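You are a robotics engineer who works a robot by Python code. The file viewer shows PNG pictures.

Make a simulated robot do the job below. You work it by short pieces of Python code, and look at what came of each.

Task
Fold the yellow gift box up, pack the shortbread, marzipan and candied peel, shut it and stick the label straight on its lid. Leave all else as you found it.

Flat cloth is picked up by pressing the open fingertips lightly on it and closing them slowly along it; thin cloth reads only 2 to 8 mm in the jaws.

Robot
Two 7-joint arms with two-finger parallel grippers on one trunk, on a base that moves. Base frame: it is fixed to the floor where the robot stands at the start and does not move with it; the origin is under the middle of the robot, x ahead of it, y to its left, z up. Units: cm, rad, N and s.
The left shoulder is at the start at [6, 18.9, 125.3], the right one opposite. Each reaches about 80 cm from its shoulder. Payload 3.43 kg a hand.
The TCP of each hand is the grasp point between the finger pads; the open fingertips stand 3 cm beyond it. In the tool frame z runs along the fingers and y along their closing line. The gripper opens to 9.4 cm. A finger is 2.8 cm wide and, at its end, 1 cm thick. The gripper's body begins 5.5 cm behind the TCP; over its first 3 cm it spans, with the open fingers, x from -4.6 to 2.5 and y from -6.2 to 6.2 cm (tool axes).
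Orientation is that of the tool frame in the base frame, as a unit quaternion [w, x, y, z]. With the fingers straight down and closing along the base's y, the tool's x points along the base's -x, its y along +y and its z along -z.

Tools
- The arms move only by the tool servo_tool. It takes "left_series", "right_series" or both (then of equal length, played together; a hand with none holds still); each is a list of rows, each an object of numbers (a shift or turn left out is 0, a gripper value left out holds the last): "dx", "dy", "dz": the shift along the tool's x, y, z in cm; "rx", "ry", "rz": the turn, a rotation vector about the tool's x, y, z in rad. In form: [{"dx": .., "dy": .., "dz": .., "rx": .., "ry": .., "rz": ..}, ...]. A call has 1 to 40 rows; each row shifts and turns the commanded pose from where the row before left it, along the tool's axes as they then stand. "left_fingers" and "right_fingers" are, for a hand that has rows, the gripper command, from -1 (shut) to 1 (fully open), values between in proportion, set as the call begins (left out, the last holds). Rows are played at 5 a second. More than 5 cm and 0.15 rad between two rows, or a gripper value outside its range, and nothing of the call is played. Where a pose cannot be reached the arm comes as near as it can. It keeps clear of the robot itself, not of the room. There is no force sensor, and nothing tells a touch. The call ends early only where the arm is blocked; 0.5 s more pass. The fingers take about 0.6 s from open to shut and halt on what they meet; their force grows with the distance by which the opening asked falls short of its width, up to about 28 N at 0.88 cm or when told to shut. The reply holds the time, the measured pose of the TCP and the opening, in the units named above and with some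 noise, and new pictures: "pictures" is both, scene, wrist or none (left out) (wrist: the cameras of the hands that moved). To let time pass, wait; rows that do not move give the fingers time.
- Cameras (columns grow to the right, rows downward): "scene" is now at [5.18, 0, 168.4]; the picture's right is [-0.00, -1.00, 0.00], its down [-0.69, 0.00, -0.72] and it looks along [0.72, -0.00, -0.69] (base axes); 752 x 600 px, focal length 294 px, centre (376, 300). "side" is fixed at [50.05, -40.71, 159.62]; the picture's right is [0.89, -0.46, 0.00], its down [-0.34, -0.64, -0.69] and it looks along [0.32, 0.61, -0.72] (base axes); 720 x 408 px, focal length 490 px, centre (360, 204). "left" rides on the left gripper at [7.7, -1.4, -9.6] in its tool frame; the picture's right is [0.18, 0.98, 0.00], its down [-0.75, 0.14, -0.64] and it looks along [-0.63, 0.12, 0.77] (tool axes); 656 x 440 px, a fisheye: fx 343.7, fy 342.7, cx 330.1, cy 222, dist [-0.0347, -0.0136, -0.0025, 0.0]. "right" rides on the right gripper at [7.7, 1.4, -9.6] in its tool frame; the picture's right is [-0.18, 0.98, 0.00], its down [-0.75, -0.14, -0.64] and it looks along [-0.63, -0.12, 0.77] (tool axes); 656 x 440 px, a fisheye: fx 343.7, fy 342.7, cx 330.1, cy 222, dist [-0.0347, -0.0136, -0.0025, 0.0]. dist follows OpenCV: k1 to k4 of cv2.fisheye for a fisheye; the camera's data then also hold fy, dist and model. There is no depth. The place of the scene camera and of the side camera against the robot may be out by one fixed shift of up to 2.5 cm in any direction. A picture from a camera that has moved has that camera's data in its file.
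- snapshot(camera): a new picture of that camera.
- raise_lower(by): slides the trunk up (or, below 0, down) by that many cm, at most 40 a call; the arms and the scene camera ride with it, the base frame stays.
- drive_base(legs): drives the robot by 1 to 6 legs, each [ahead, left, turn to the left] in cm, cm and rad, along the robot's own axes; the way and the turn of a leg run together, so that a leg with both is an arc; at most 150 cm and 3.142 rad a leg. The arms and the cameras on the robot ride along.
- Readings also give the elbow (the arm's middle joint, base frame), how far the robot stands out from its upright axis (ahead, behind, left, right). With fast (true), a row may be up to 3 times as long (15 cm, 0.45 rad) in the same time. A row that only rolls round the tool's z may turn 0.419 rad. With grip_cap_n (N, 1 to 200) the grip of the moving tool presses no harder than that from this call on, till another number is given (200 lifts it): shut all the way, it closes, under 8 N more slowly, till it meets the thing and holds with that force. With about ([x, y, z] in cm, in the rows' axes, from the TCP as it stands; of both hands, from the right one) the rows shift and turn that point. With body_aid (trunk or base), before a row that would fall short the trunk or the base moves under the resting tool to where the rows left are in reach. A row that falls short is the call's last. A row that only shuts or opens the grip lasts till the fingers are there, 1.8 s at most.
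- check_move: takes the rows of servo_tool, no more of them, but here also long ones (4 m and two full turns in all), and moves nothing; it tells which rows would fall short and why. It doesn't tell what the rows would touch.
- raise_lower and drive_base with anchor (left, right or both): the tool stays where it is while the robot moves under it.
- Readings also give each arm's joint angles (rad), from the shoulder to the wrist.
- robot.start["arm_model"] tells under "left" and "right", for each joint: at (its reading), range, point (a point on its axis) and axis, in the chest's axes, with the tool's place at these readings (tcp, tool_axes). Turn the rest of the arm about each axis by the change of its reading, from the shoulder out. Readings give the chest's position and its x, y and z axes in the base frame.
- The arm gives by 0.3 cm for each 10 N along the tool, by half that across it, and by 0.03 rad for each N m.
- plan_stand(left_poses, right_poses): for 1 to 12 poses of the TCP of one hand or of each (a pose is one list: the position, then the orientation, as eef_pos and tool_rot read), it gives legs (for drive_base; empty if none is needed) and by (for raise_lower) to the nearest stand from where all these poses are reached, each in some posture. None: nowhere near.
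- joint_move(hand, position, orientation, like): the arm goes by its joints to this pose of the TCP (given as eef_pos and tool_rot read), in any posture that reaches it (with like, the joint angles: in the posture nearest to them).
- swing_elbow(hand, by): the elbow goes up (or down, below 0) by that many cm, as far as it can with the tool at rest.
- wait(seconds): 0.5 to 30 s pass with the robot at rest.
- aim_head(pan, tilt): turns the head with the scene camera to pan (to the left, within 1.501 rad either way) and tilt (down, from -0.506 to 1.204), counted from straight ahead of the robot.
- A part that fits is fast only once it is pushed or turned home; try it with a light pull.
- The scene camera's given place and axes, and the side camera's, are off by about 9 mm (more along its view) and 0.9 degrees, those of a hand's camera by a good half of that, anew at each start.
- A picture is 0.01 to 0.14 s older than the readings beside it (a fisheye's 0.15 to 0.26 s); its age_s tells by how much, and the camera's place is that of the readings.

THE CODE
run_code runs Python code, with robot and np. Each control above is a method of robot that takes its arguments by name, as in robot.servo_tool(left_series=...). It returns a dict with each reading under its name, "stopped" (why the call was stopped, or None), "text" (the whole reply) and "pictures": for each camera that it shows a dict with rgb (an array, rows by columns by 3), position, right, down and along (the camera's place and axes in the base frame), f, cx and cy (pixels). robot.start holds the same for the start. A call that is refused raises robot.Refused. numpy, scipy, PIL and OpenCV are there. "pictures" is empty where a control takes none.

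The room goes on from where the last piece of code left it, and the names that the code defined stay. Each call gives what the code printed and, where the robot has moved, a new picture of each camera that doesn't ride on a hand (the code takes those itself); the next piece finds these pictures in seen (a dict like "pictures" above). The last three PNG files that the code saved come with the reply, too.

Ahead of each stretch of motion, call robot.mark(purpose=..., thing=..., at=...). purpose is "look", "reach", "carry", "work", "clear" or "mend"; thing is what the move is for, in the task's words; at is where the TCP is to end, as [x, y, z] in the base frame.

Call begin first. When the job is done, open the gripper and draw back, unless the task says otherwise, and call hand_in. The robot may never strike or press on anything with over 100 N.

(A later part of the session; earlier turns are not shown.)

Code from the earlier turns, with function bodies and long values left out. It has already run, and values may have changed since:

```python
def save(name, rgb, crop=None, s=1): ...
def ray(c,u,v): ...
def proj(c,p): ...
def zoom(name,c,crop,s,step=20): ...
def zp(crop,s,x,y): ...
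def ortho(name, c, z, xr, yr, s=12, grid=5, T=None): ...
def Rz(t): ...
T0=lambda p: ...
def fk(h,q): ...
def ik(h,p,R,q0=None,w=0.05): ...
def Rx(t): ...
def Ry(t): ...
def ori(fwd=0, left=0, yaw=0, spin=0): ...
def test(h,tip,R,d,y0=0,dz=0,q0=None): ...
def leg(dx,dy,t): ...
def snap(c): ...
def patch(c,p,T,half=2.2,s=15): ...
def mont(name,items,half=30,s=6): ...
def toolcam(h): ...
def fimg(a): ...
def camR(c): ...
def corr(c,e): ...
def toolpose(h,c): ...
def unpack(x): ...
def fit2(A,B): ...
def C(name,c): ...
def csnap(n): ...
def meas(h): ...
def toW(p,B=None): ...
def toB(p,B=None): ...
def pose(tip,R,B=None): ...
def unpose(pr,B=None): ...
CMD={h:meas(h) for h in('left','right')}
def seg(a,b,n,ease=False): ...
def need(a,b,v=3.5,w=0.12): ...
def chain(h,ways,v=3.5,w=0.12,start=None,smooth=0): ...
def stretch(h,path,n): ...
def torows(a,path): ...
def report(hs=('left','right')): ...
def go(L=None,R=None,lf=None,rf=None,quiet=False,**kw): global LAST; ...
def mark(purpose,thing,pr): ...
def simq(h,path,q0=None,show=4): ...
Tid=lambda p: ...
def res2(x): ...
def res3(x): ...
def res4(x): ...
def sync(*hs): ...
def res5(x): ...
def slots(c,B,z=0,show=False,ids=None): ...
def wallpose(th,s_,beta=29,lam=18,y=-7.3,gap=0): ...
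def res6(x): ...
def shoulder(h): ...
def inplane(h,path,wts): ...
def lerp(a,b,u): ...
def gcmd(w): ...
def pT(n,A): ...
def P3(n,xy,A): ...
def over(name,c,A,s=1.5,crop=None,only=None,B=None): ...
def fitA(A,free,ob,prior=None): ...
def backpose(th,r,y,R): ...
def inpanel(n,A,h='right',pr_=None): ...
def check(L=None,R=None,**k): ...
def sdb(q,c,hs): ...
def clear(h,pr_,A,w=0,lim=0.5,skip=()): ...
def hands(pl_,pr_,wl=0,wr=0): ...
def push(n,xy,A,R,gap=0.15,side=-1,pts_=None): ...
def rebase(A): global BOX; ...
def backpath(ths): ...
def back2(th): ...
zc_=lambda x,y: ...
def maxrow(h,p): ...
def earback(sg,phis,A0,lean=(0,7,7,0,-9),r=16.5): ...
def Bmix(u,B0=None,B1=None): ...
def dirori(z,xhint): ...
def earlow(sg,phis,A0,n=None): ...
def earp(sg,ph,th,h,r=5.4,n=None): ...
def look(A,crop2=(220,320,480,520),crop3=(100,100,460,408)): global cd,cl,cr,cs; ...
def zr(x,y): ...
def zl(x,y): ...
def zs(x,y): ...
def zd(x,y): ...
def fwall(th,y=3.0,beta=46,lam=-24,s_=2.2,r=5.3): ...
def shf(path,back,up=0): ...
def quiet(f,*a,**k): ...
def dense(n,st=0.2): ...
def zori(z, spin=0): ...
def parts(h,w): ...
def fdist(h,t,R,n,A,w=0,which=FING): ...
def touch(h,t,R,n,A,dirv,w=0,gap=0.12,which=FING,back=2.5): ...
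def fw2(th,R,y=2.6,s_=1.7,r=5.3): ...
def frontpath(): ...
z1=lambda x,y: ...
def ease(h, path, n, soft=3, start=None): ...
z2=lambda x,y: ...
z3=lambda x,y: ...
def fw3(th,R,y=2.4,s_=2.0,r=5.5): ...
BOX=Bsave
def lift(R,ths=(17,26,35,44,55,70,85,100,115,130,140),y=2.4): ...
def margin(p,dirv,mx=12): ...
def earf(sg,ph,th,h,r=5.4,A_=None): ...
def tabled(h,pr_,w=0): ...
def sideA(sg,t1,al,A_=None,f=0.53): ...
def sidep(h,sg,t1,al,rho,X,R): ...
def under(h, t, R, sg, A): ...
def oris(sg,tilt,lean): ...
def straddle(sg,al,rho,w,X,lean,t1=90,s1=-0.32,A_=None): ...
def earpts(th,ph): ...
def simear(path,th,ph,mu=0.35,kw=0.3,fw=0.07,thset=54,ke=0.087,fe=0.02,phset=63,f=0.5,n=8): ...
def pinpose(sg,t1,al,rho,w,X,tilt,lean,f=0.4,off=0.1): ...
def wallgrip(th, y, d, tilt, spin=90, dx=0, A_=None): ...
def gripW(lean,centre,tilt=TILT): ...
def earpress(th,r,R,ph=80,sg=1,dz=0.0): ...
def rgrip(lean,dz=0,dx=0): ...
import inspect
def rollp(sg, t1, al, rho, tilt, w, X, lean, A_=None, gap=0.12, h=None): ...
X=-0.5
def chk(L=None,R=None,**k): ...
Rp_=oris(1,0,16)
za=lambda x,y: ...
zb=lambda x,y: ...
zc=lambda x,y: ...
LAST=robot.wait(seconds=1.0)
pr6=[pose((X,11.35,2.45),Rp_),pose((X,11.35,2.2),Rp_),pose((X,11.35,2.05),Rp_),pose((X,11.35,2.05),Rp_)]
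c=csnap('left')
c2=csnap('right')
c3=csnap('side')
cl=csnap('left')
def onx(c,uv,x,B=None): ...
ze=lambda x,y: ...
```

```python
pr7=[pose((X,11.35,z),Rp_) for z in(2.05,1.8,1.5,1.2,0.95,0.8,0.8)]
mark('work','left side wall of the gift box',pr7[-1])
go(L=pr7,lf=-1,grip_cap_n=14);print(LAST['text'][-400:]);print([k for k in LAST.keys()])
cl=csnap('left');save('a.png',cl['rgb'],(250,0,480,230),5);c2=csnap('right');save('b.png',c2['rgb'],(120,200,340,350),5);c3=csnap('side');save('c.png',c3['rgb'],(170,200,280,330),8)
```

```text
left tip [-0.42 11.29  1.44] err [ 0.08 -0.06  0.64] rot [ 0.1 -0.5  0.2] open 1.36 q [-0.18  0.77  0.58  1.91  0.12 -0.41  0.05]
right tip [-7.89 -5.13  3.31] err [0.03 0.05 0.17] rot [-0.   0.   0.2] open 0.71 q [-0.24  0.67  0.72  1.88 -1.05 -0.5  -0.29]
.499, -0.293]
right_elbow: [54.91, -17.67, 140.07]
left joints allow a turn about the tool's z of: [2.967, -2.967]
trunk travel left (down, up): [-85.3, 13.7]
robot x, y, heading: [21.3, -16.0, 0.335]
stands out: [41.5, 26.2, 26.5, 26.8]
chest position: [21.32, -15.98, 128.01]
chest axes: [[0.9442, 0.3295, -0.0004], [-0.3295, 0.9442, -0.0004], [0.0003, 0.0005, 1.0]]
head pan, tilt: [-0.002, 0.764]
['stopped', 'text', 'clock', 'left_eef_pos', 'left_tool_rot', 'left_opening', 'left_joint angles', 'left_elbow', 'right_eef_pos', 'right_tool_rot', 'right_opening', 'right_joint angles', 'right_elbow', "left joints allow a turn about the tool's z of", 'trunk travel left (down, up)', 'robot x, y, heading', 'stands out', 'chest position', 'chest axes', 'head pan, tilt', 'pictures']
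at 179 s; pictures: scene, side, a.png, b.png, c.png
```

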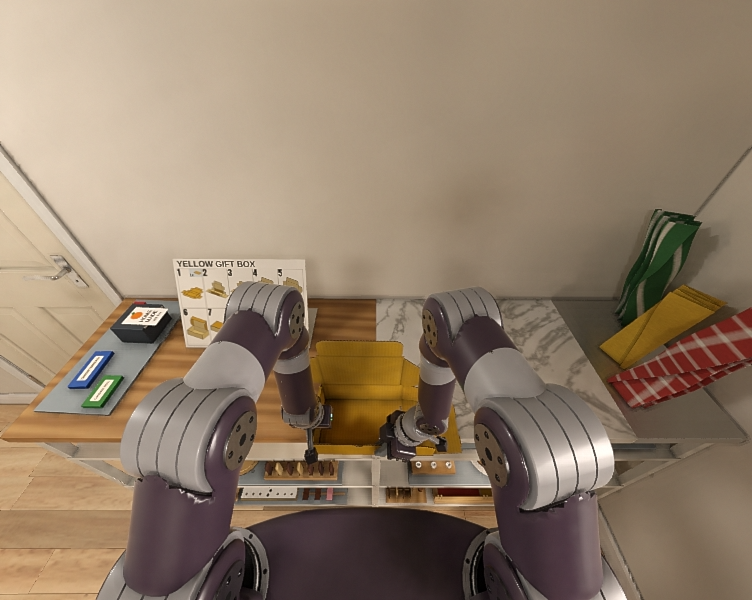

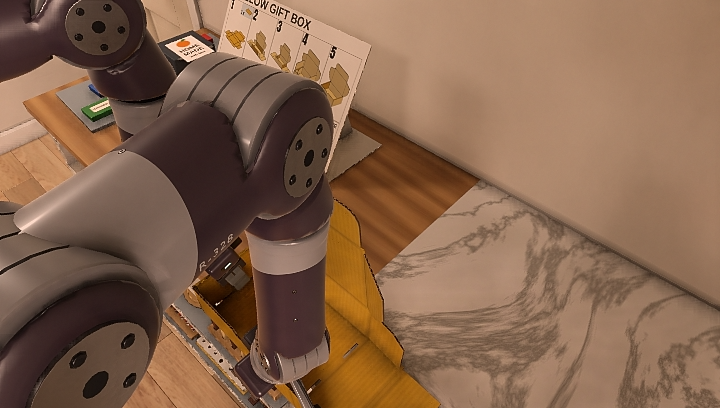

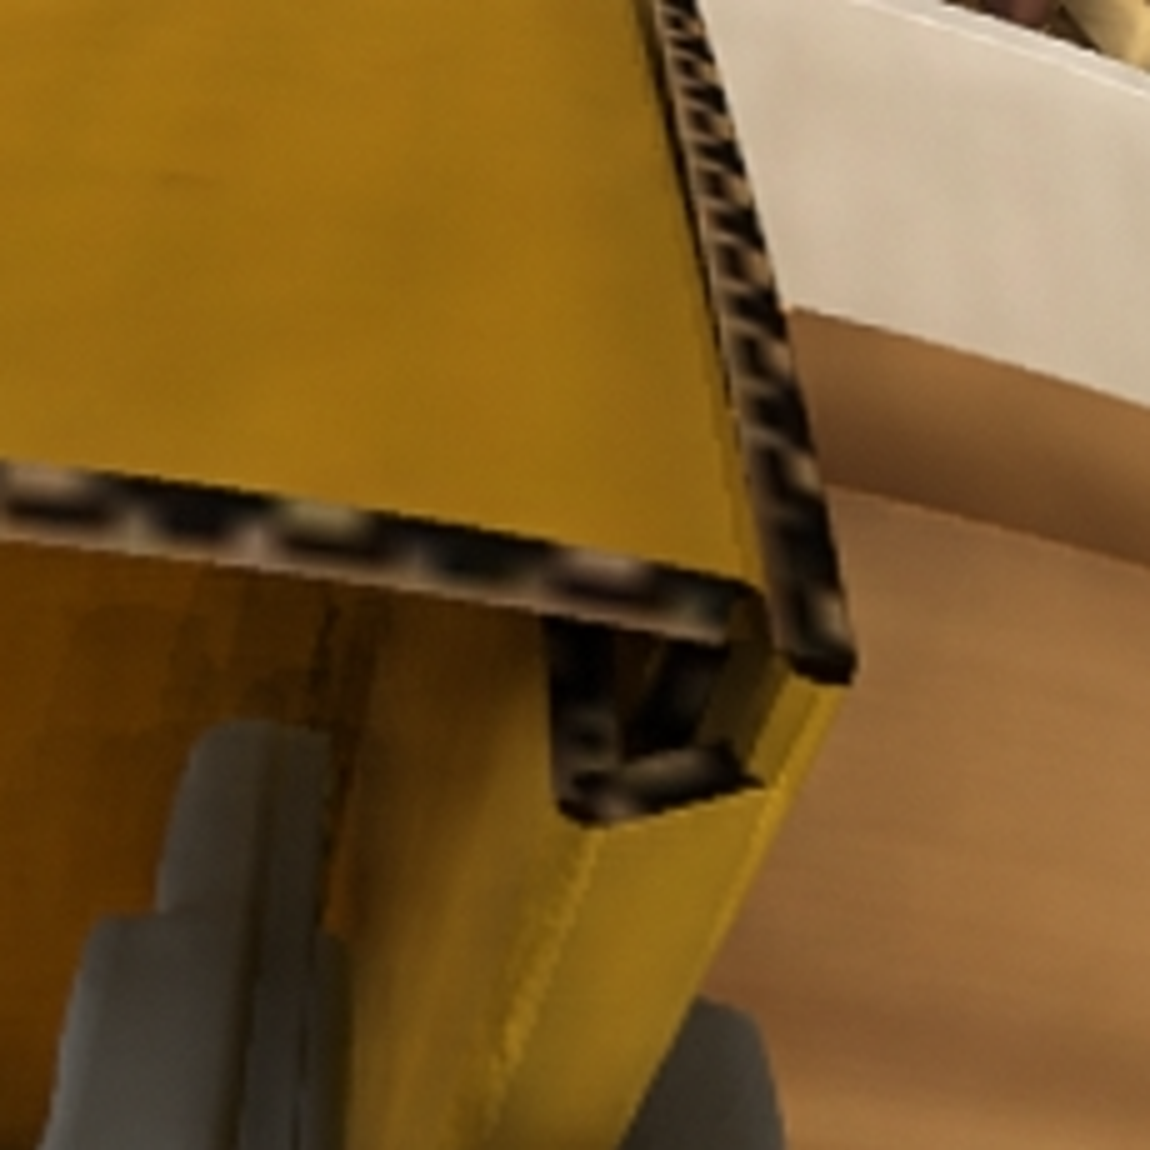

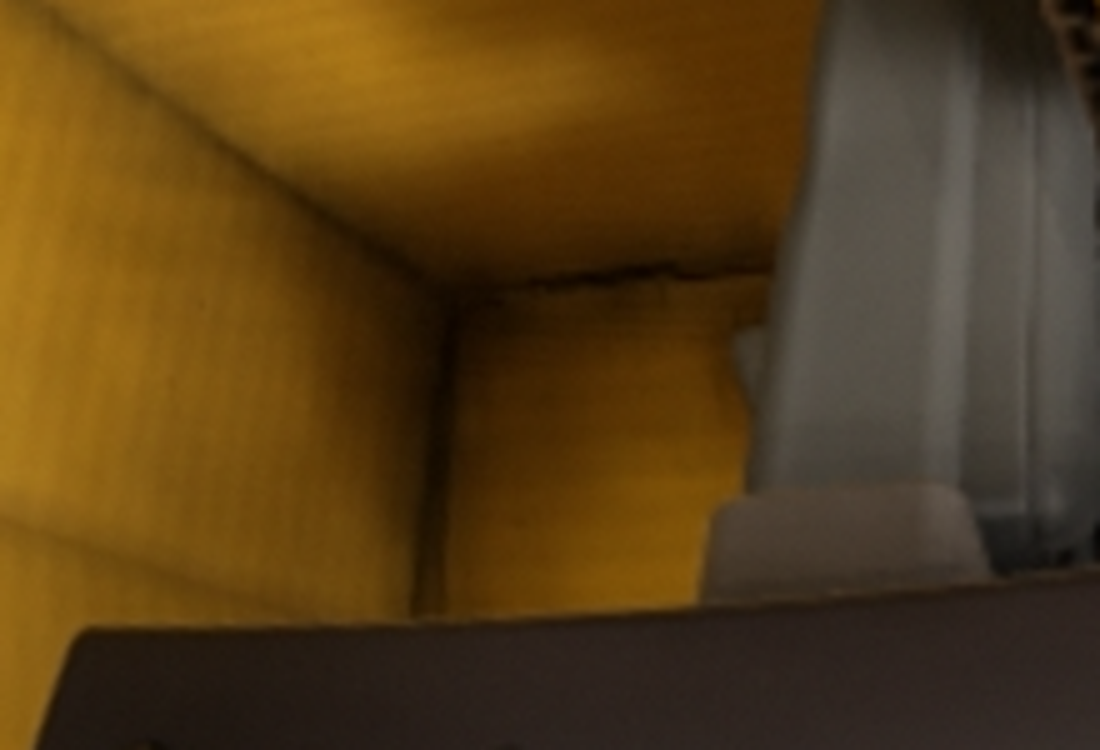

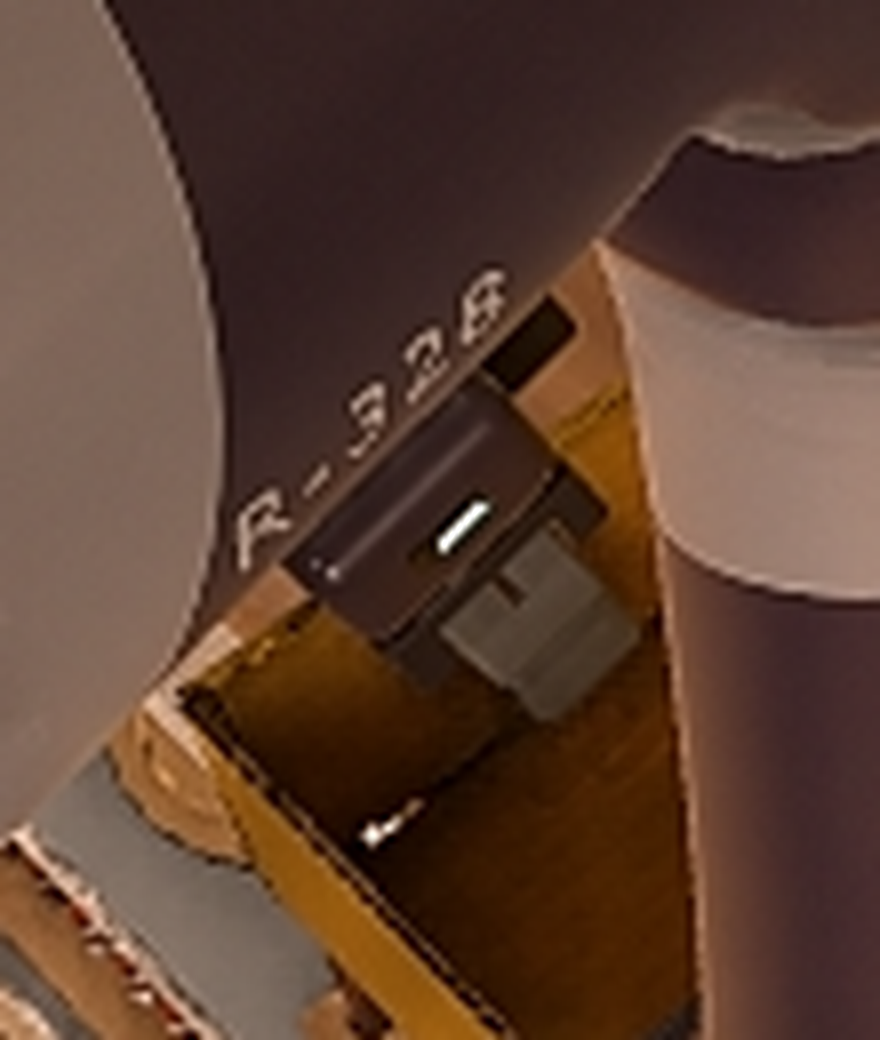

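```python
A1=dict(sideA(1,90,180,f=0.3),back=85.5)
look(A1,crop3=(150,100,460,408))
```

```text
at 179 s; pictures: o1.png, o2.png, o3.png
```

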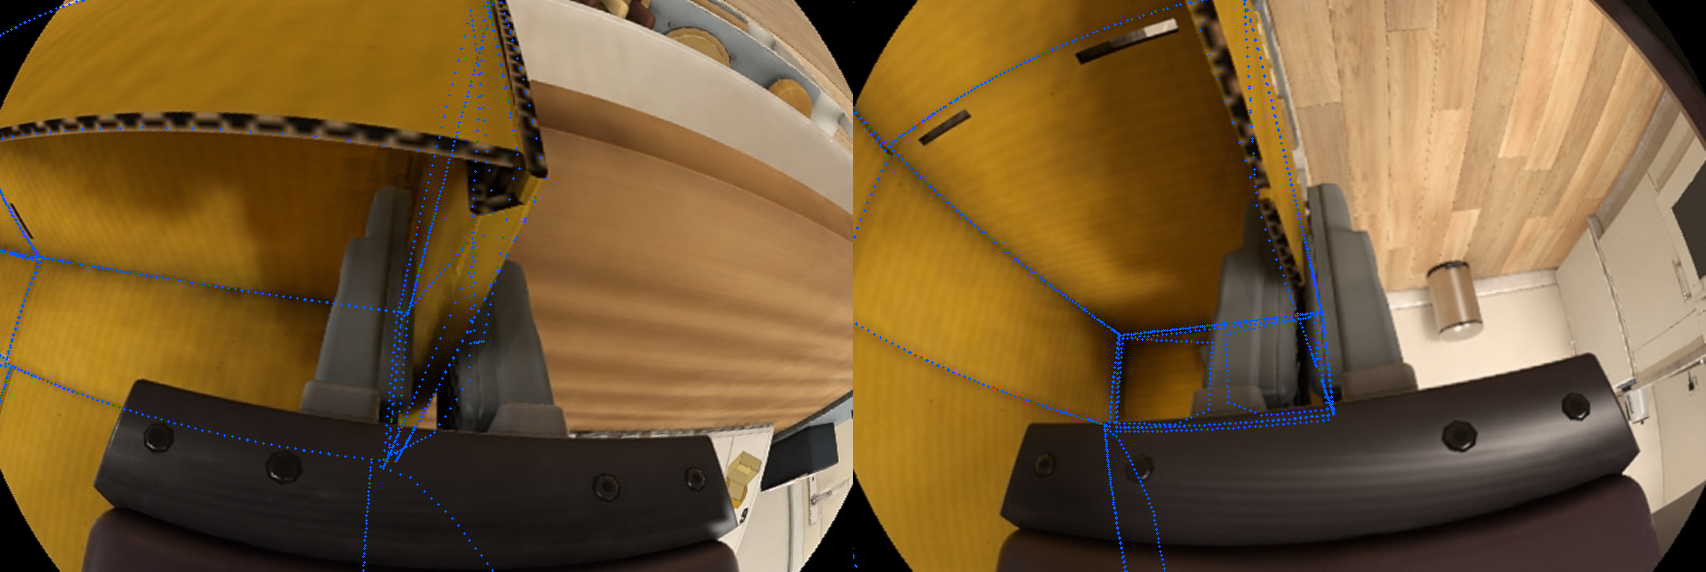

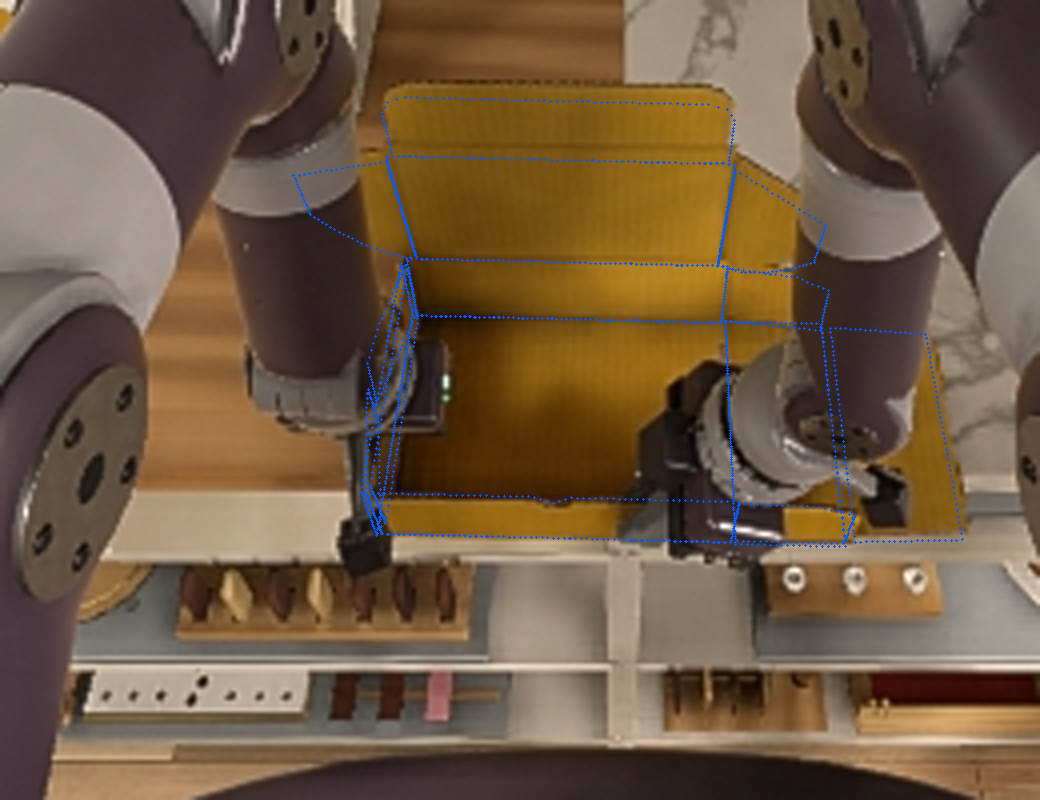

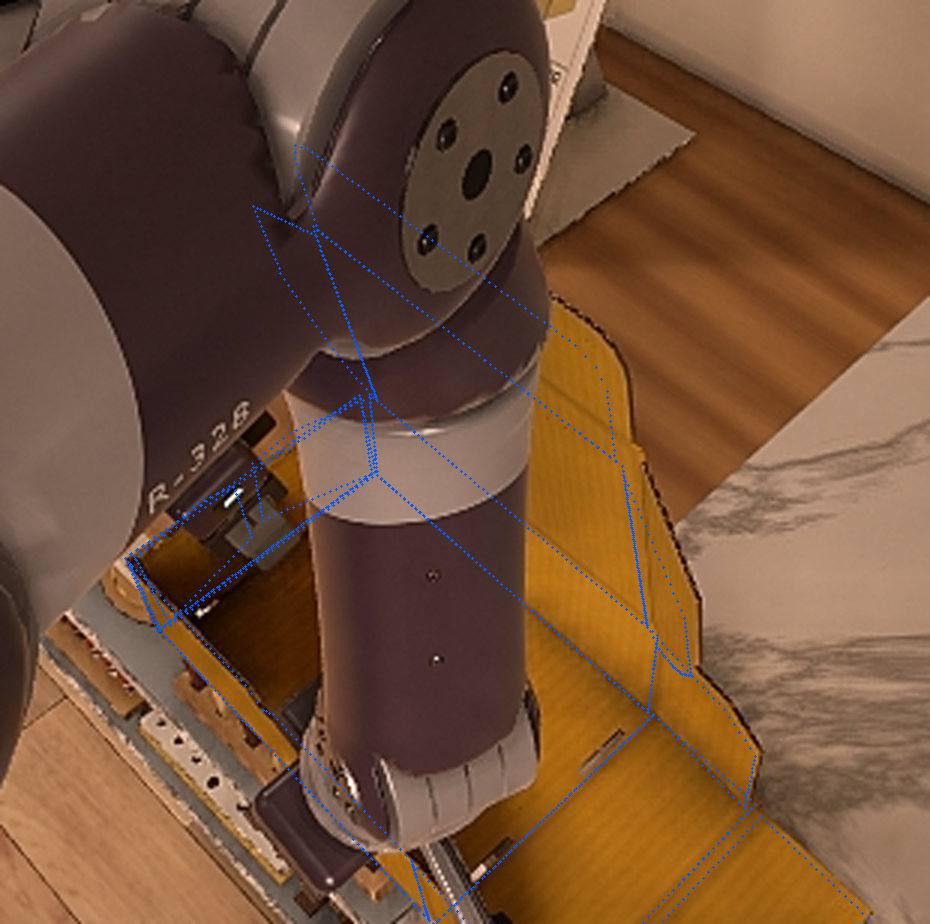

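```python
A1=dict(sideA(1,90,180,f=0.3),back=83)
# check the palm edge against the hand picture
mL=meas('left');cl=csnap('left')
for x,z in((2.55,-5.5),(2.55,-5.3),(2.3,-5.5)):
    print(x,z,[proj(cl,mL[0]+mL[1]@[x,y,z]).round(0) for y in(-4,0,4)])
zoom('a.png',cl,(40,260,620,440),2)
SH=3.0;LN=32
def palm(p):
    t,R=unpose(p);return (t+R@[2.55,0,-8.5]).round(2),(t+R@[1.32,0,0]).round(2)
c0=np.array([-0.42,11.33,1.44])-2.4*Rp_[:,2]
Rq=oris(1,0,LN);tq=c0+2.4*Rq[:,2]+[SH,0,0];print(tq,palm(pose(tq,Rq)))
pq=pose(tq,Rq);pe=pose([tq[0],tq[1],0.2],Rq)
tR,RR=unpose(CMD['right']);pRs=pose(tR+[SH,0,0],RR)
Lp=chain('left',[pq+(6,),pe+(4,)]);Rp2=chain('right',[pRs+(6,)])
chk(L=Lp,R=Rp2);simq('left',Lp);print(hands(pe,pRs,1.4,0.7),tabled('left',pq,1.4))
```

```text
2.55 -5.5 [array([126., 287.]), array([354., 322.]), array([536., 326.])]
2.55 -5.3 [array([130., 278.]), array([354., 312.]), array([533., 319.])]
2.3 -5.5 [array([129., 295.]), array([351., 330.]), array([530., 333.])]
[ 3.19027658 11.33        1.71171264] (array([-3.48, 11.33,  7.57]), array([ 2.07, 11.33,  1.01]))
every row is in reach
3 [-0.18  0.79  0.64  1.89  0.12 -0.64  0.05] 0.0 0.0 dq 0.06 wrist [ 31.  14. -17.]
7 [-0.18  0.82  0.68  1.86  0.13 -0.77  0.05] 0.0 0.0 dq 0.01 wrist [ 31.  14. -19.]
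9 [-0.18  0.85  0.68  1.84  0.13 -0.78  0.05] 0.0 0.0 dq 0.01 wrist [ 31.  14. -19.]
(10.2, 'body', 'tip-') ('tip+', 1.27)
at 179 s; pictures: scene, side, a.png
```

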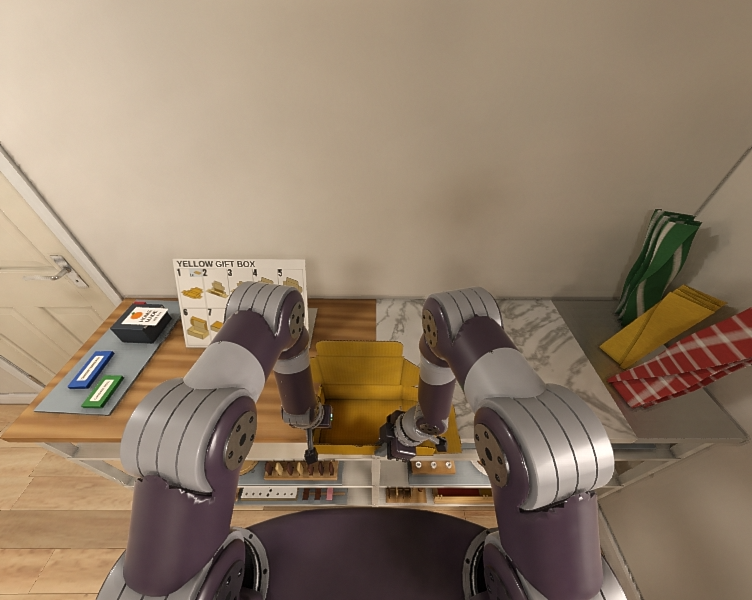

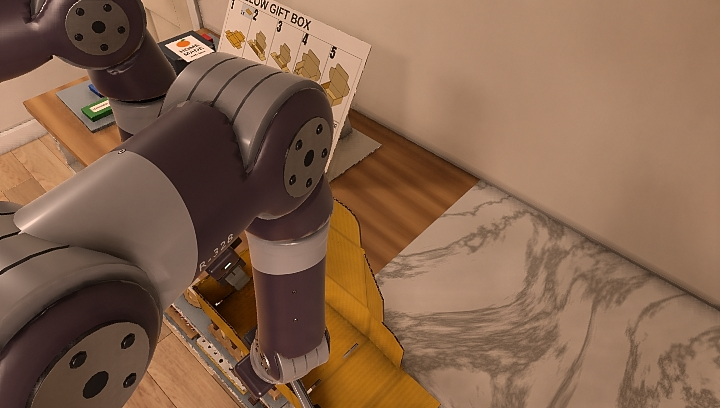

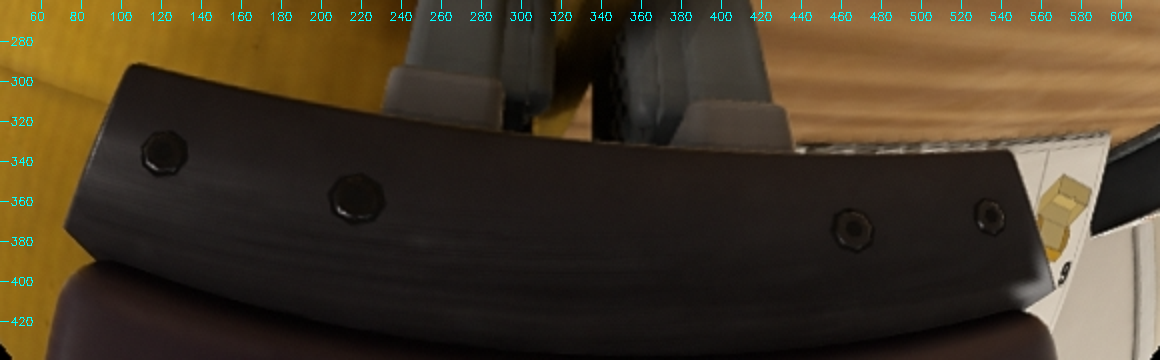

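```python
LN=34;Rq=oris(1,0,LN);tq=c0+2.4*Rq[:,2]+[SH,0,0];tq[2]=1.65;print(tq)
pq=pose(tq,Rq)
Lp=ease('left',chain('left',[pq+(12,)]),7,soft=1);Rp2=[pose(tR+[SH*f,0,0],RR) for f in np.cumsum([.5,1,1,1,1,1,.5])/6]
Lp+=[pose([tq[0],tq[1],z],Rq) for z in(1.2,0.8,0.45,0.15,0.0,0.0)]
mark('work','left side wall of the gift box',Lp[-1])
go(L=Lp,R=Rp2);print([k for k in LAST.keys() if k not in('text','pictures')][-8:]);print(LAST['text'][:120])
cl=csnap('left');save('a.png',cl['rgb'],None,2);c2=csnap('right');save('b.png',c2['rgb'],(120,200,340,350),5);c3=csnap('side');save('c.png',c3['rgb'],(170,190,290,330),8)
```

```text
[ 3.26053331 11.33        1.65      ]
left tip [ 3.08 11.26  1.1 ] err [-0.18 -0.07  1.1 ] rot [0.3 1.2 0.5] open 1.37 q [-0.19  0.86  0.64  1.87  0.14 -0.81  0.05]
right tip [-4.95 -5.22  3.14] err [-0.03 -0.04  0.  ] rot [-0.2  0.1  0.3] open 0.71 q [-0.22  0.74  0.62  1.82 -1.21 -0.46 -0.14]
["left joints allow a turn about the tool's z of", "right joints allow a turn about the tool's z of", 'trunk travel left (down, up)', 'robot x, y, heading', 'stands out', 'chest position', 'chest axes', 'head pan, tilt']
clock: 181.5
left_eef_pos: [55.91, 10.77, 92.09]
left_tool_rot: [0.277, -0.155, 0.947, 0.048]
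left_opening: 1.37
left_jo
at 183 s; pictures: scene, side, a.png, b.png, c.png
```

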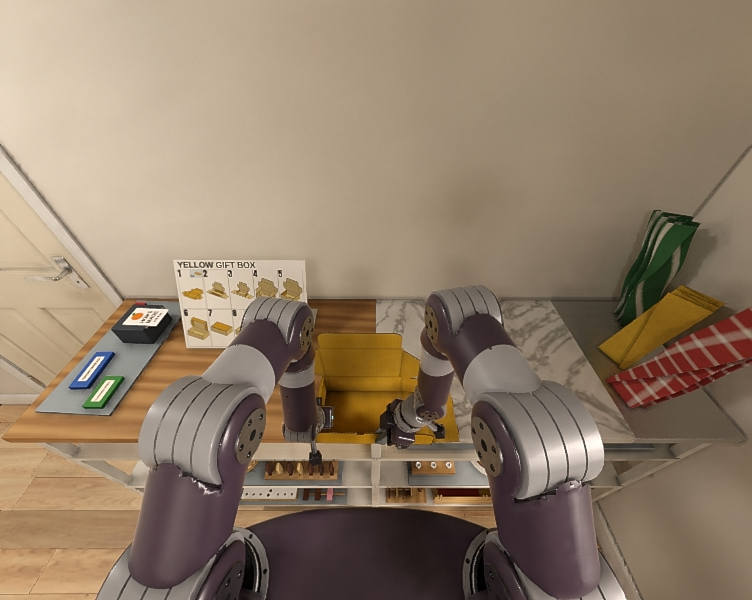

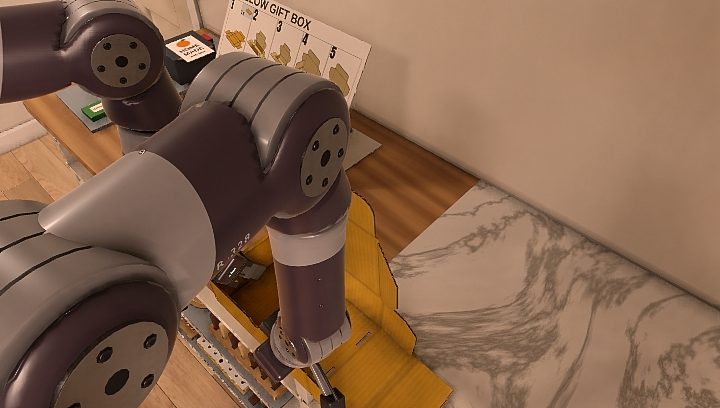

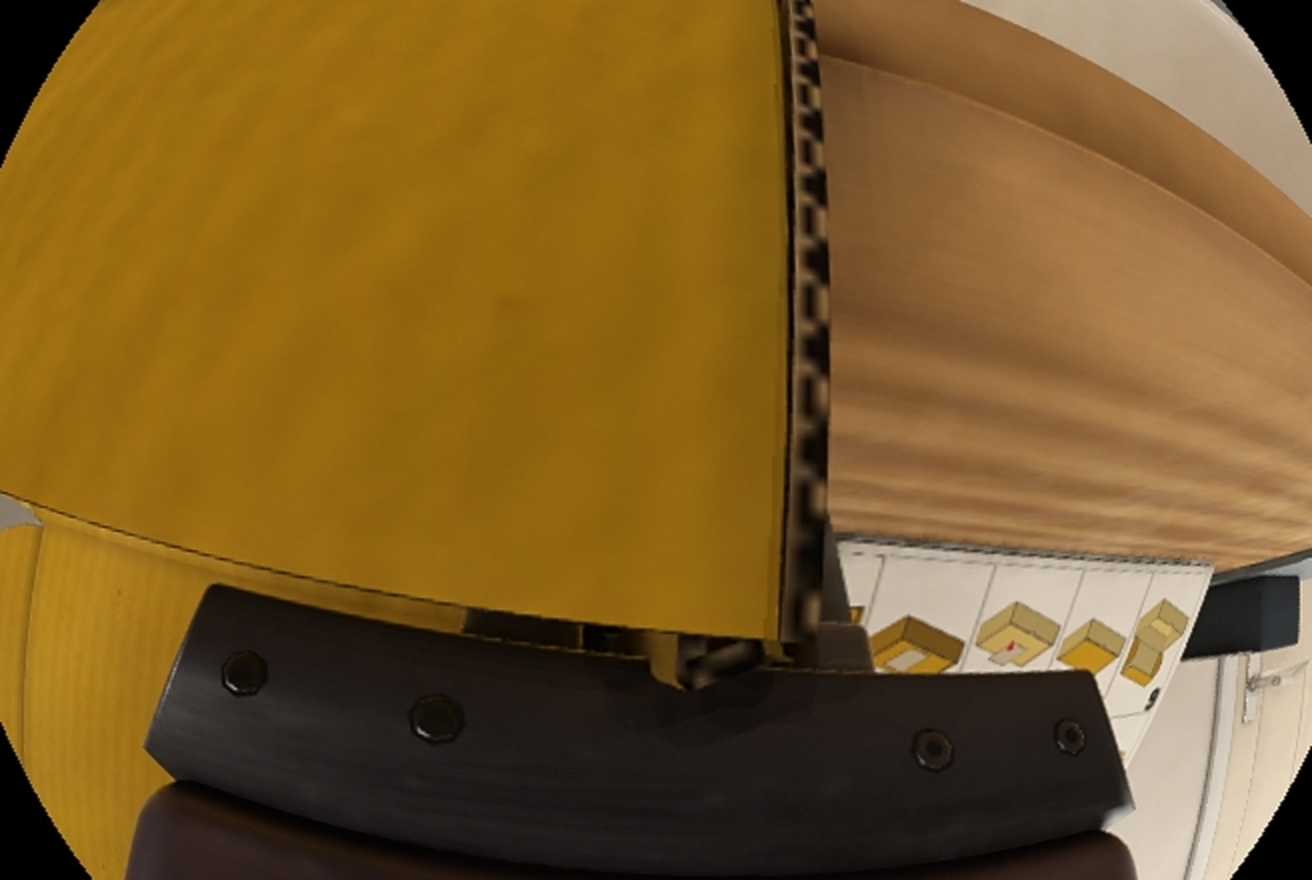

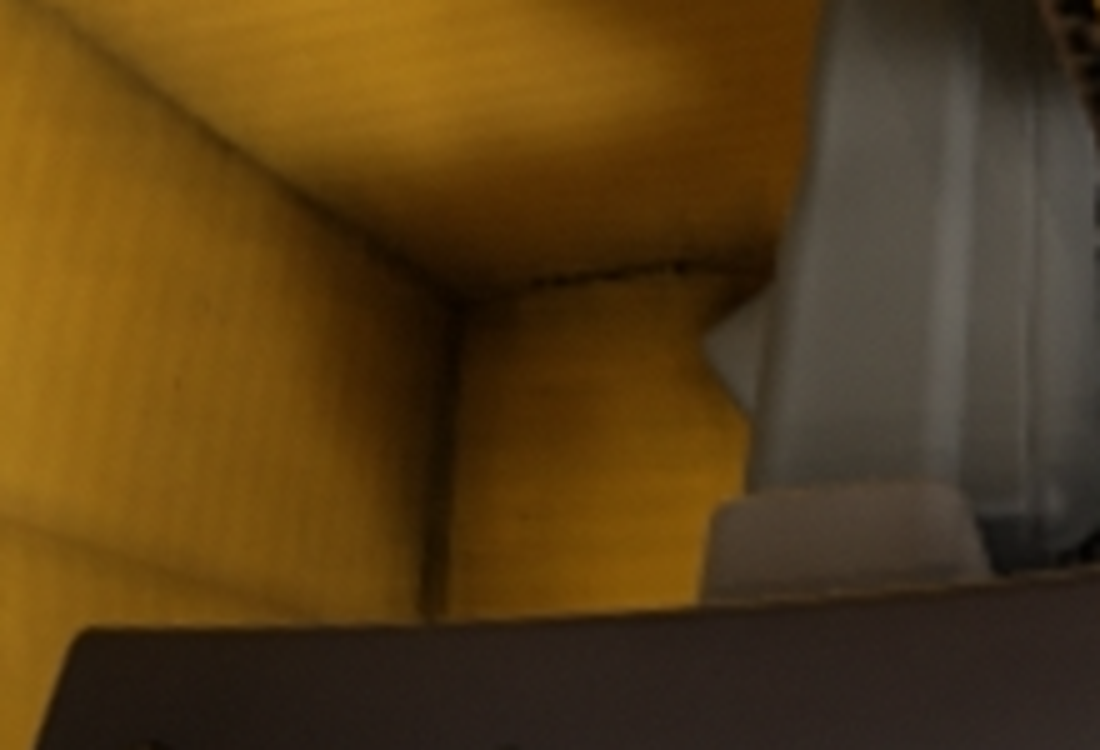

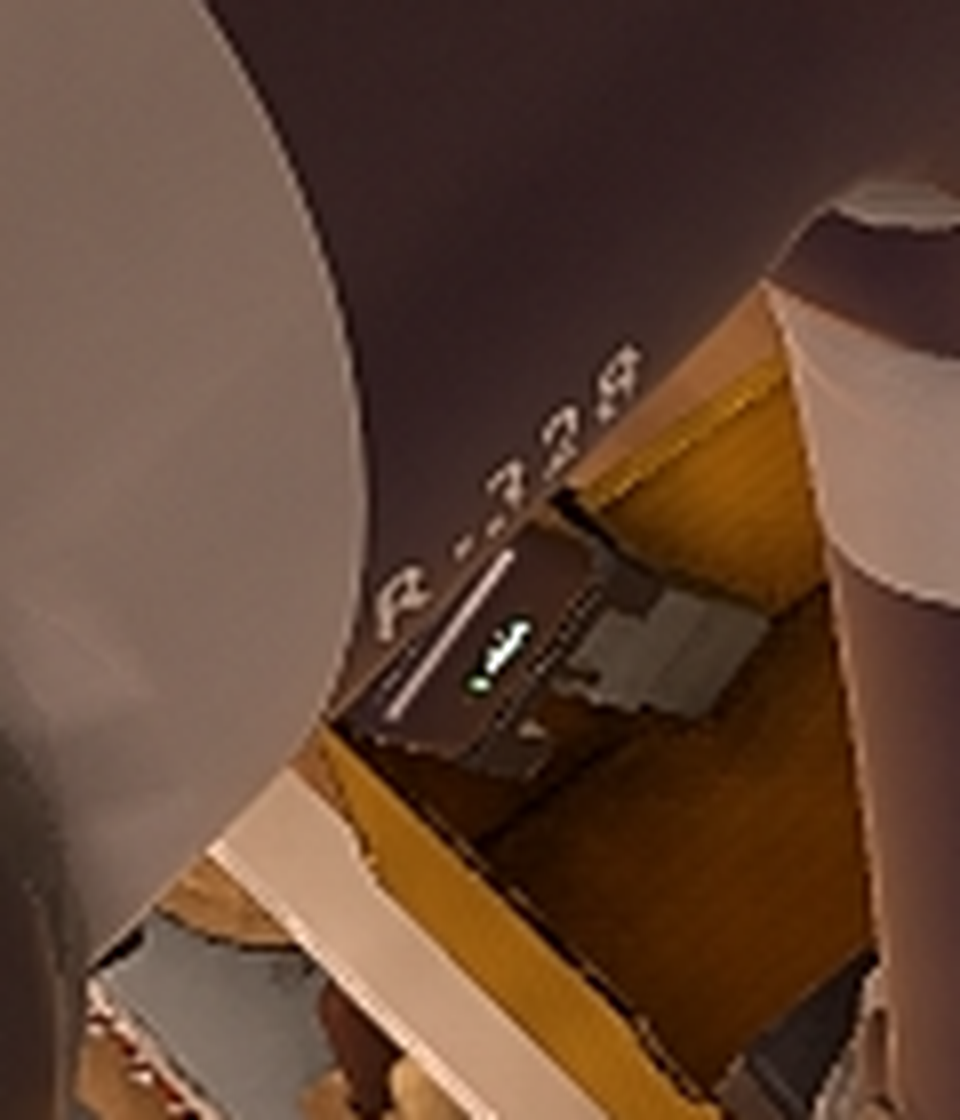

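```python
LAST=robot.wait(seconds=0.5);print(LAST['text']);report()
A1=dict(sideA(1,90,180,f=0.4),back=85,x=3)
look(A1,crop3=(150,100,460,408));save('a.png',cl['rgb'],(290,280,450,380),8)
```

```text
clock: 184.1
left_eef_pos: [55.97, 10.81, 91.96]
left_tool_rot: [0.276, -0.155, 0.947, 0.048]
left_opening: 1.37
left_joint angles: [-0.195, 0.867, 0.642, 1.871, 0.147, -0.801, 0.052]
left_elbow: [48.7, 7.77, 136.37]
right_eef_pos: [55.36, -8.06, 94.36]
right_tool_rot: [-0.135, 0.793, -0.567, -0.176]
right_opening: 0.71
right_joint angles: [-0.218, 0.745, 0.625, 1.822, -1.211, -0.466, -0.145]
right_elbow: [56.11, -17.9, 139.96]
trunk travel left (down, up): [-85.3, 13.7]
robot x, y, heading: [21.3, -16.0, 0.335]
stands out: [44.4, 26.3, 26.5, 26.8]
chest position: [21.15, -16.07, 128.39]
chest axes: [[0.9442, 0.3295, 0.0005], [-0.3295, 0.9442, 0.0006], [-0.0003, -0.0007, 1.0]]
head pan, tilt: [-0.002, 0.764]
left tip [ 3.12 11.32  0.99] err [-0.14 -0.01  0.99] rot [0.4 1.5 0.5] open 1.37 q [-0.2   0.87  0.64  1.87  0.15 -0.8   0.05]
right tip [-4.96 -5.21  3.14] err [-0.04 -0.03  0.01] rot [-0.1  0.1  0.1] open 0.71 q [-0.22  0.74  0.62  1.82 -1.21 -0.47 -0.14]
at 184 s; pictures: scene, side, o2.png, o3.png, a.png
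```

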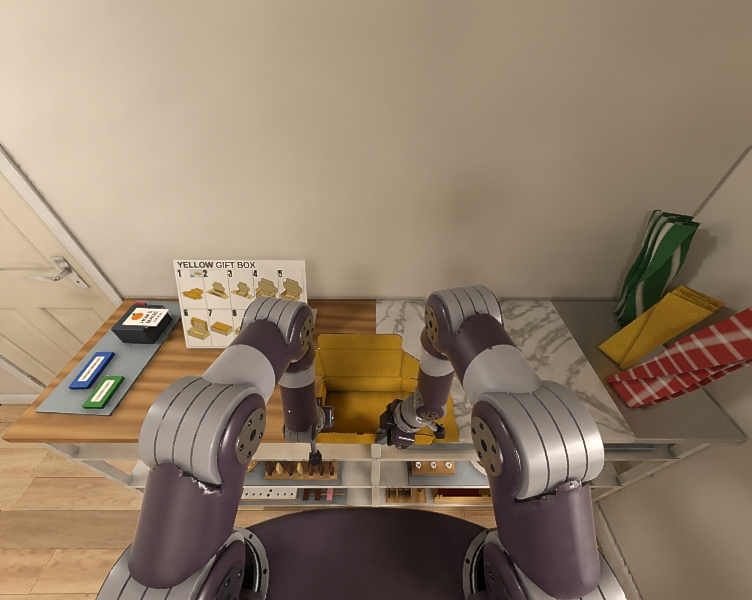

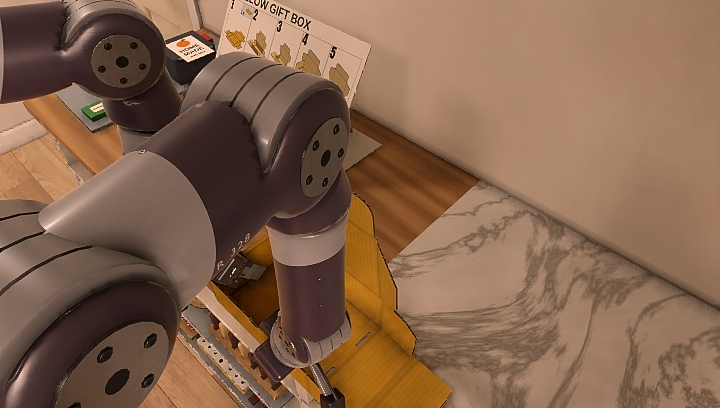

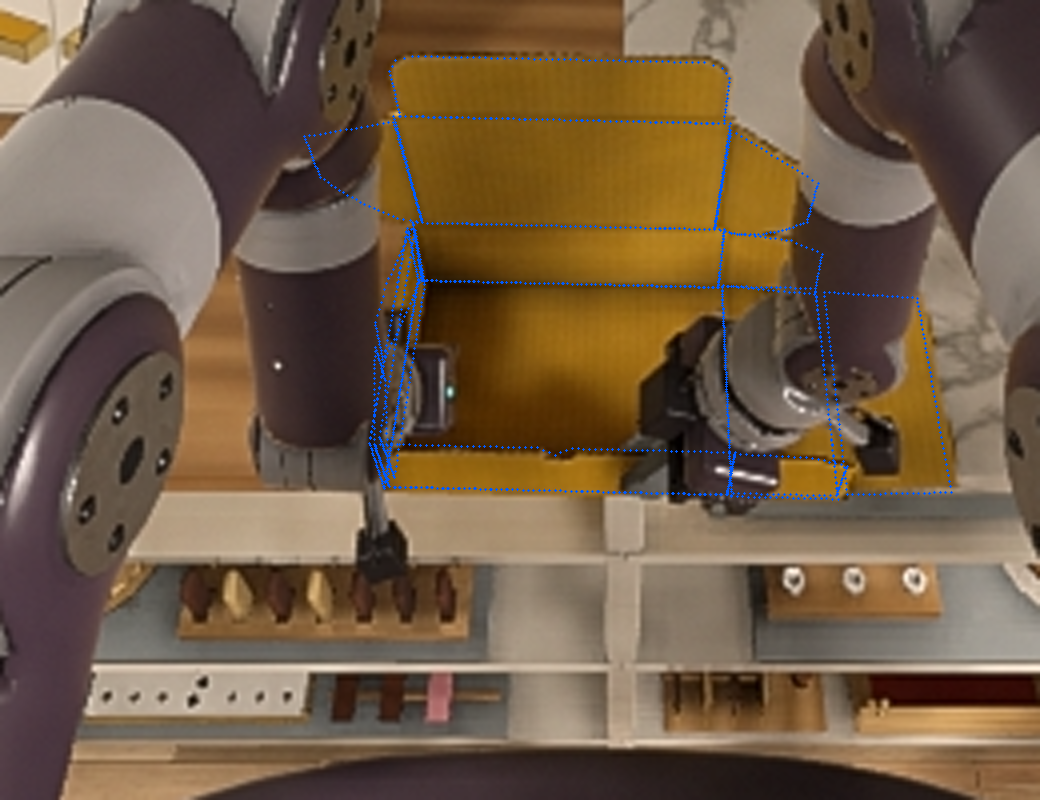

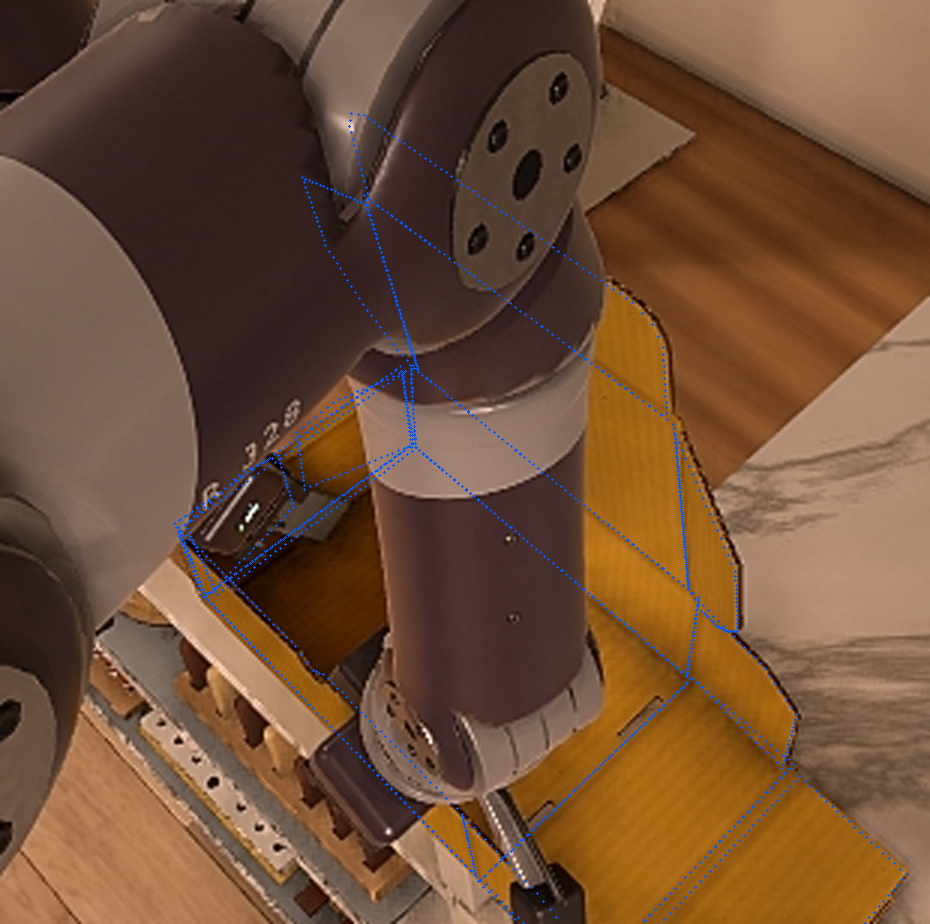

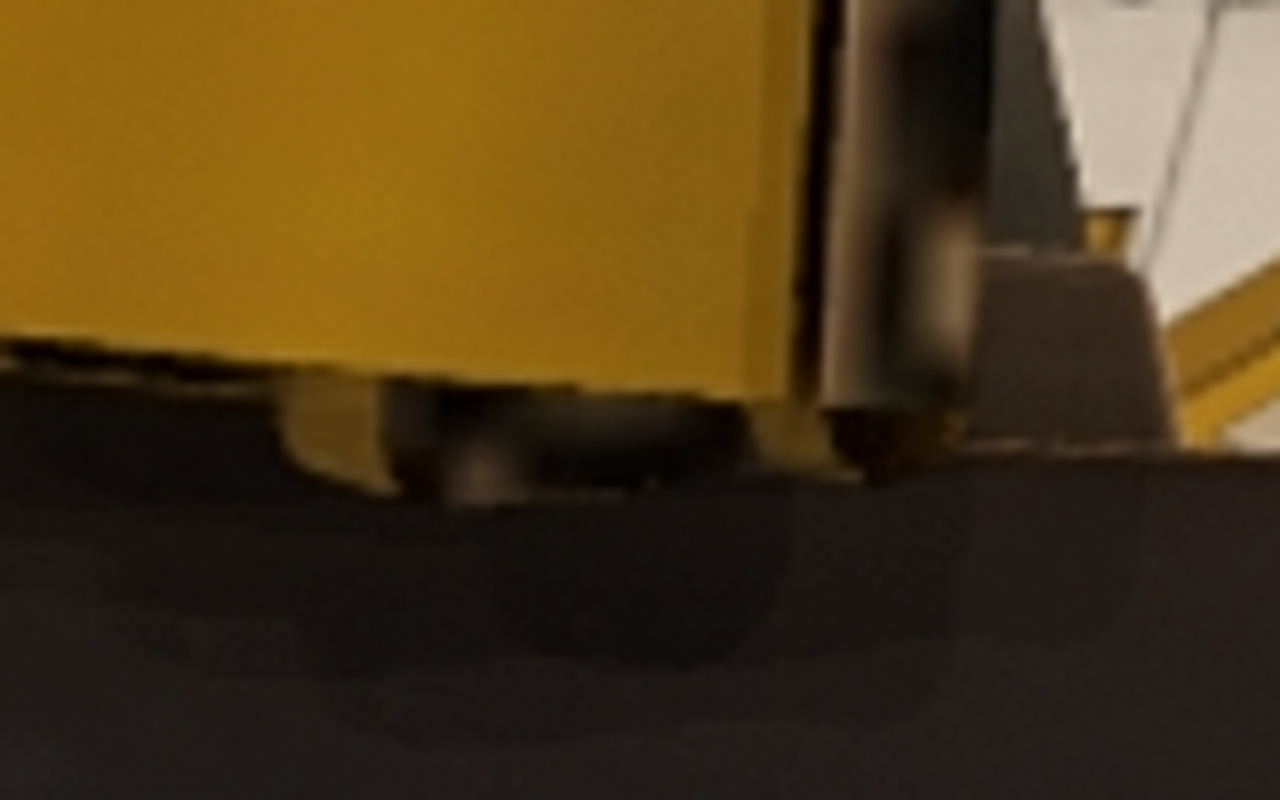

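```python
zf=lambda x,y: zp((290,280),8,x,y)
for nm,xy in dict(inner_top=(465,508),outer_top=(790,478),inner_face=(385,470),outwall_out=(975,412),outwall_in=(828,408),front_top=(600,388),front_top2=(100,345)).items():
    print(nm,[onx(cl,zf(*xy),x).round(2) for x in(-4.3,-4.7)])
ims=[np.asarray(csnap('right')['rgb']).astype(float) for i in range(8)]
m=np.mean(ims,0)[235:300,190:290];m=np.clip((m/ m.max())**0.7*255,0,255);save('a.png',m,None,12)
ims=[np.asarray(csnap('side')['rgb']).astype(float) for i in range(8)]
m=np.mean(ims,0)[230:320,205:290];m=np.clip((m/255)**0.55*255,0,255);save('b.png',m,None,12)
```

```text
inner_top [array([-4.3 , 10.98,  7.12]), array([-4.7, 10.9,  7.1])]
outer_top [array([-4.3 , 11.59,  7.03]), array([-4.7 , 11.46,  7.02])]
inner_face [array([-4.3 , 10.83,  7.06]), array([-4.7 , 10.76,  7.04])]
outwall_out [array([-4.3 , 11.96,  6.89]), array([-4.7 , 11.79,  6.89])]
outwall_in [array([-4.3 , 11.66,  6.89]), array([-4.7 , 11.52,  6.89])]
front_top [array([-4.3 , 11.22,  6.88]), array([-4.7 , 11.11,  6.88])]
front_top2 [array([-4.3 , 10.3 ,  6.88]), array([-4.7 , 10.27,  6.88])]
at 184 s; pictures: a.png, b.png
```

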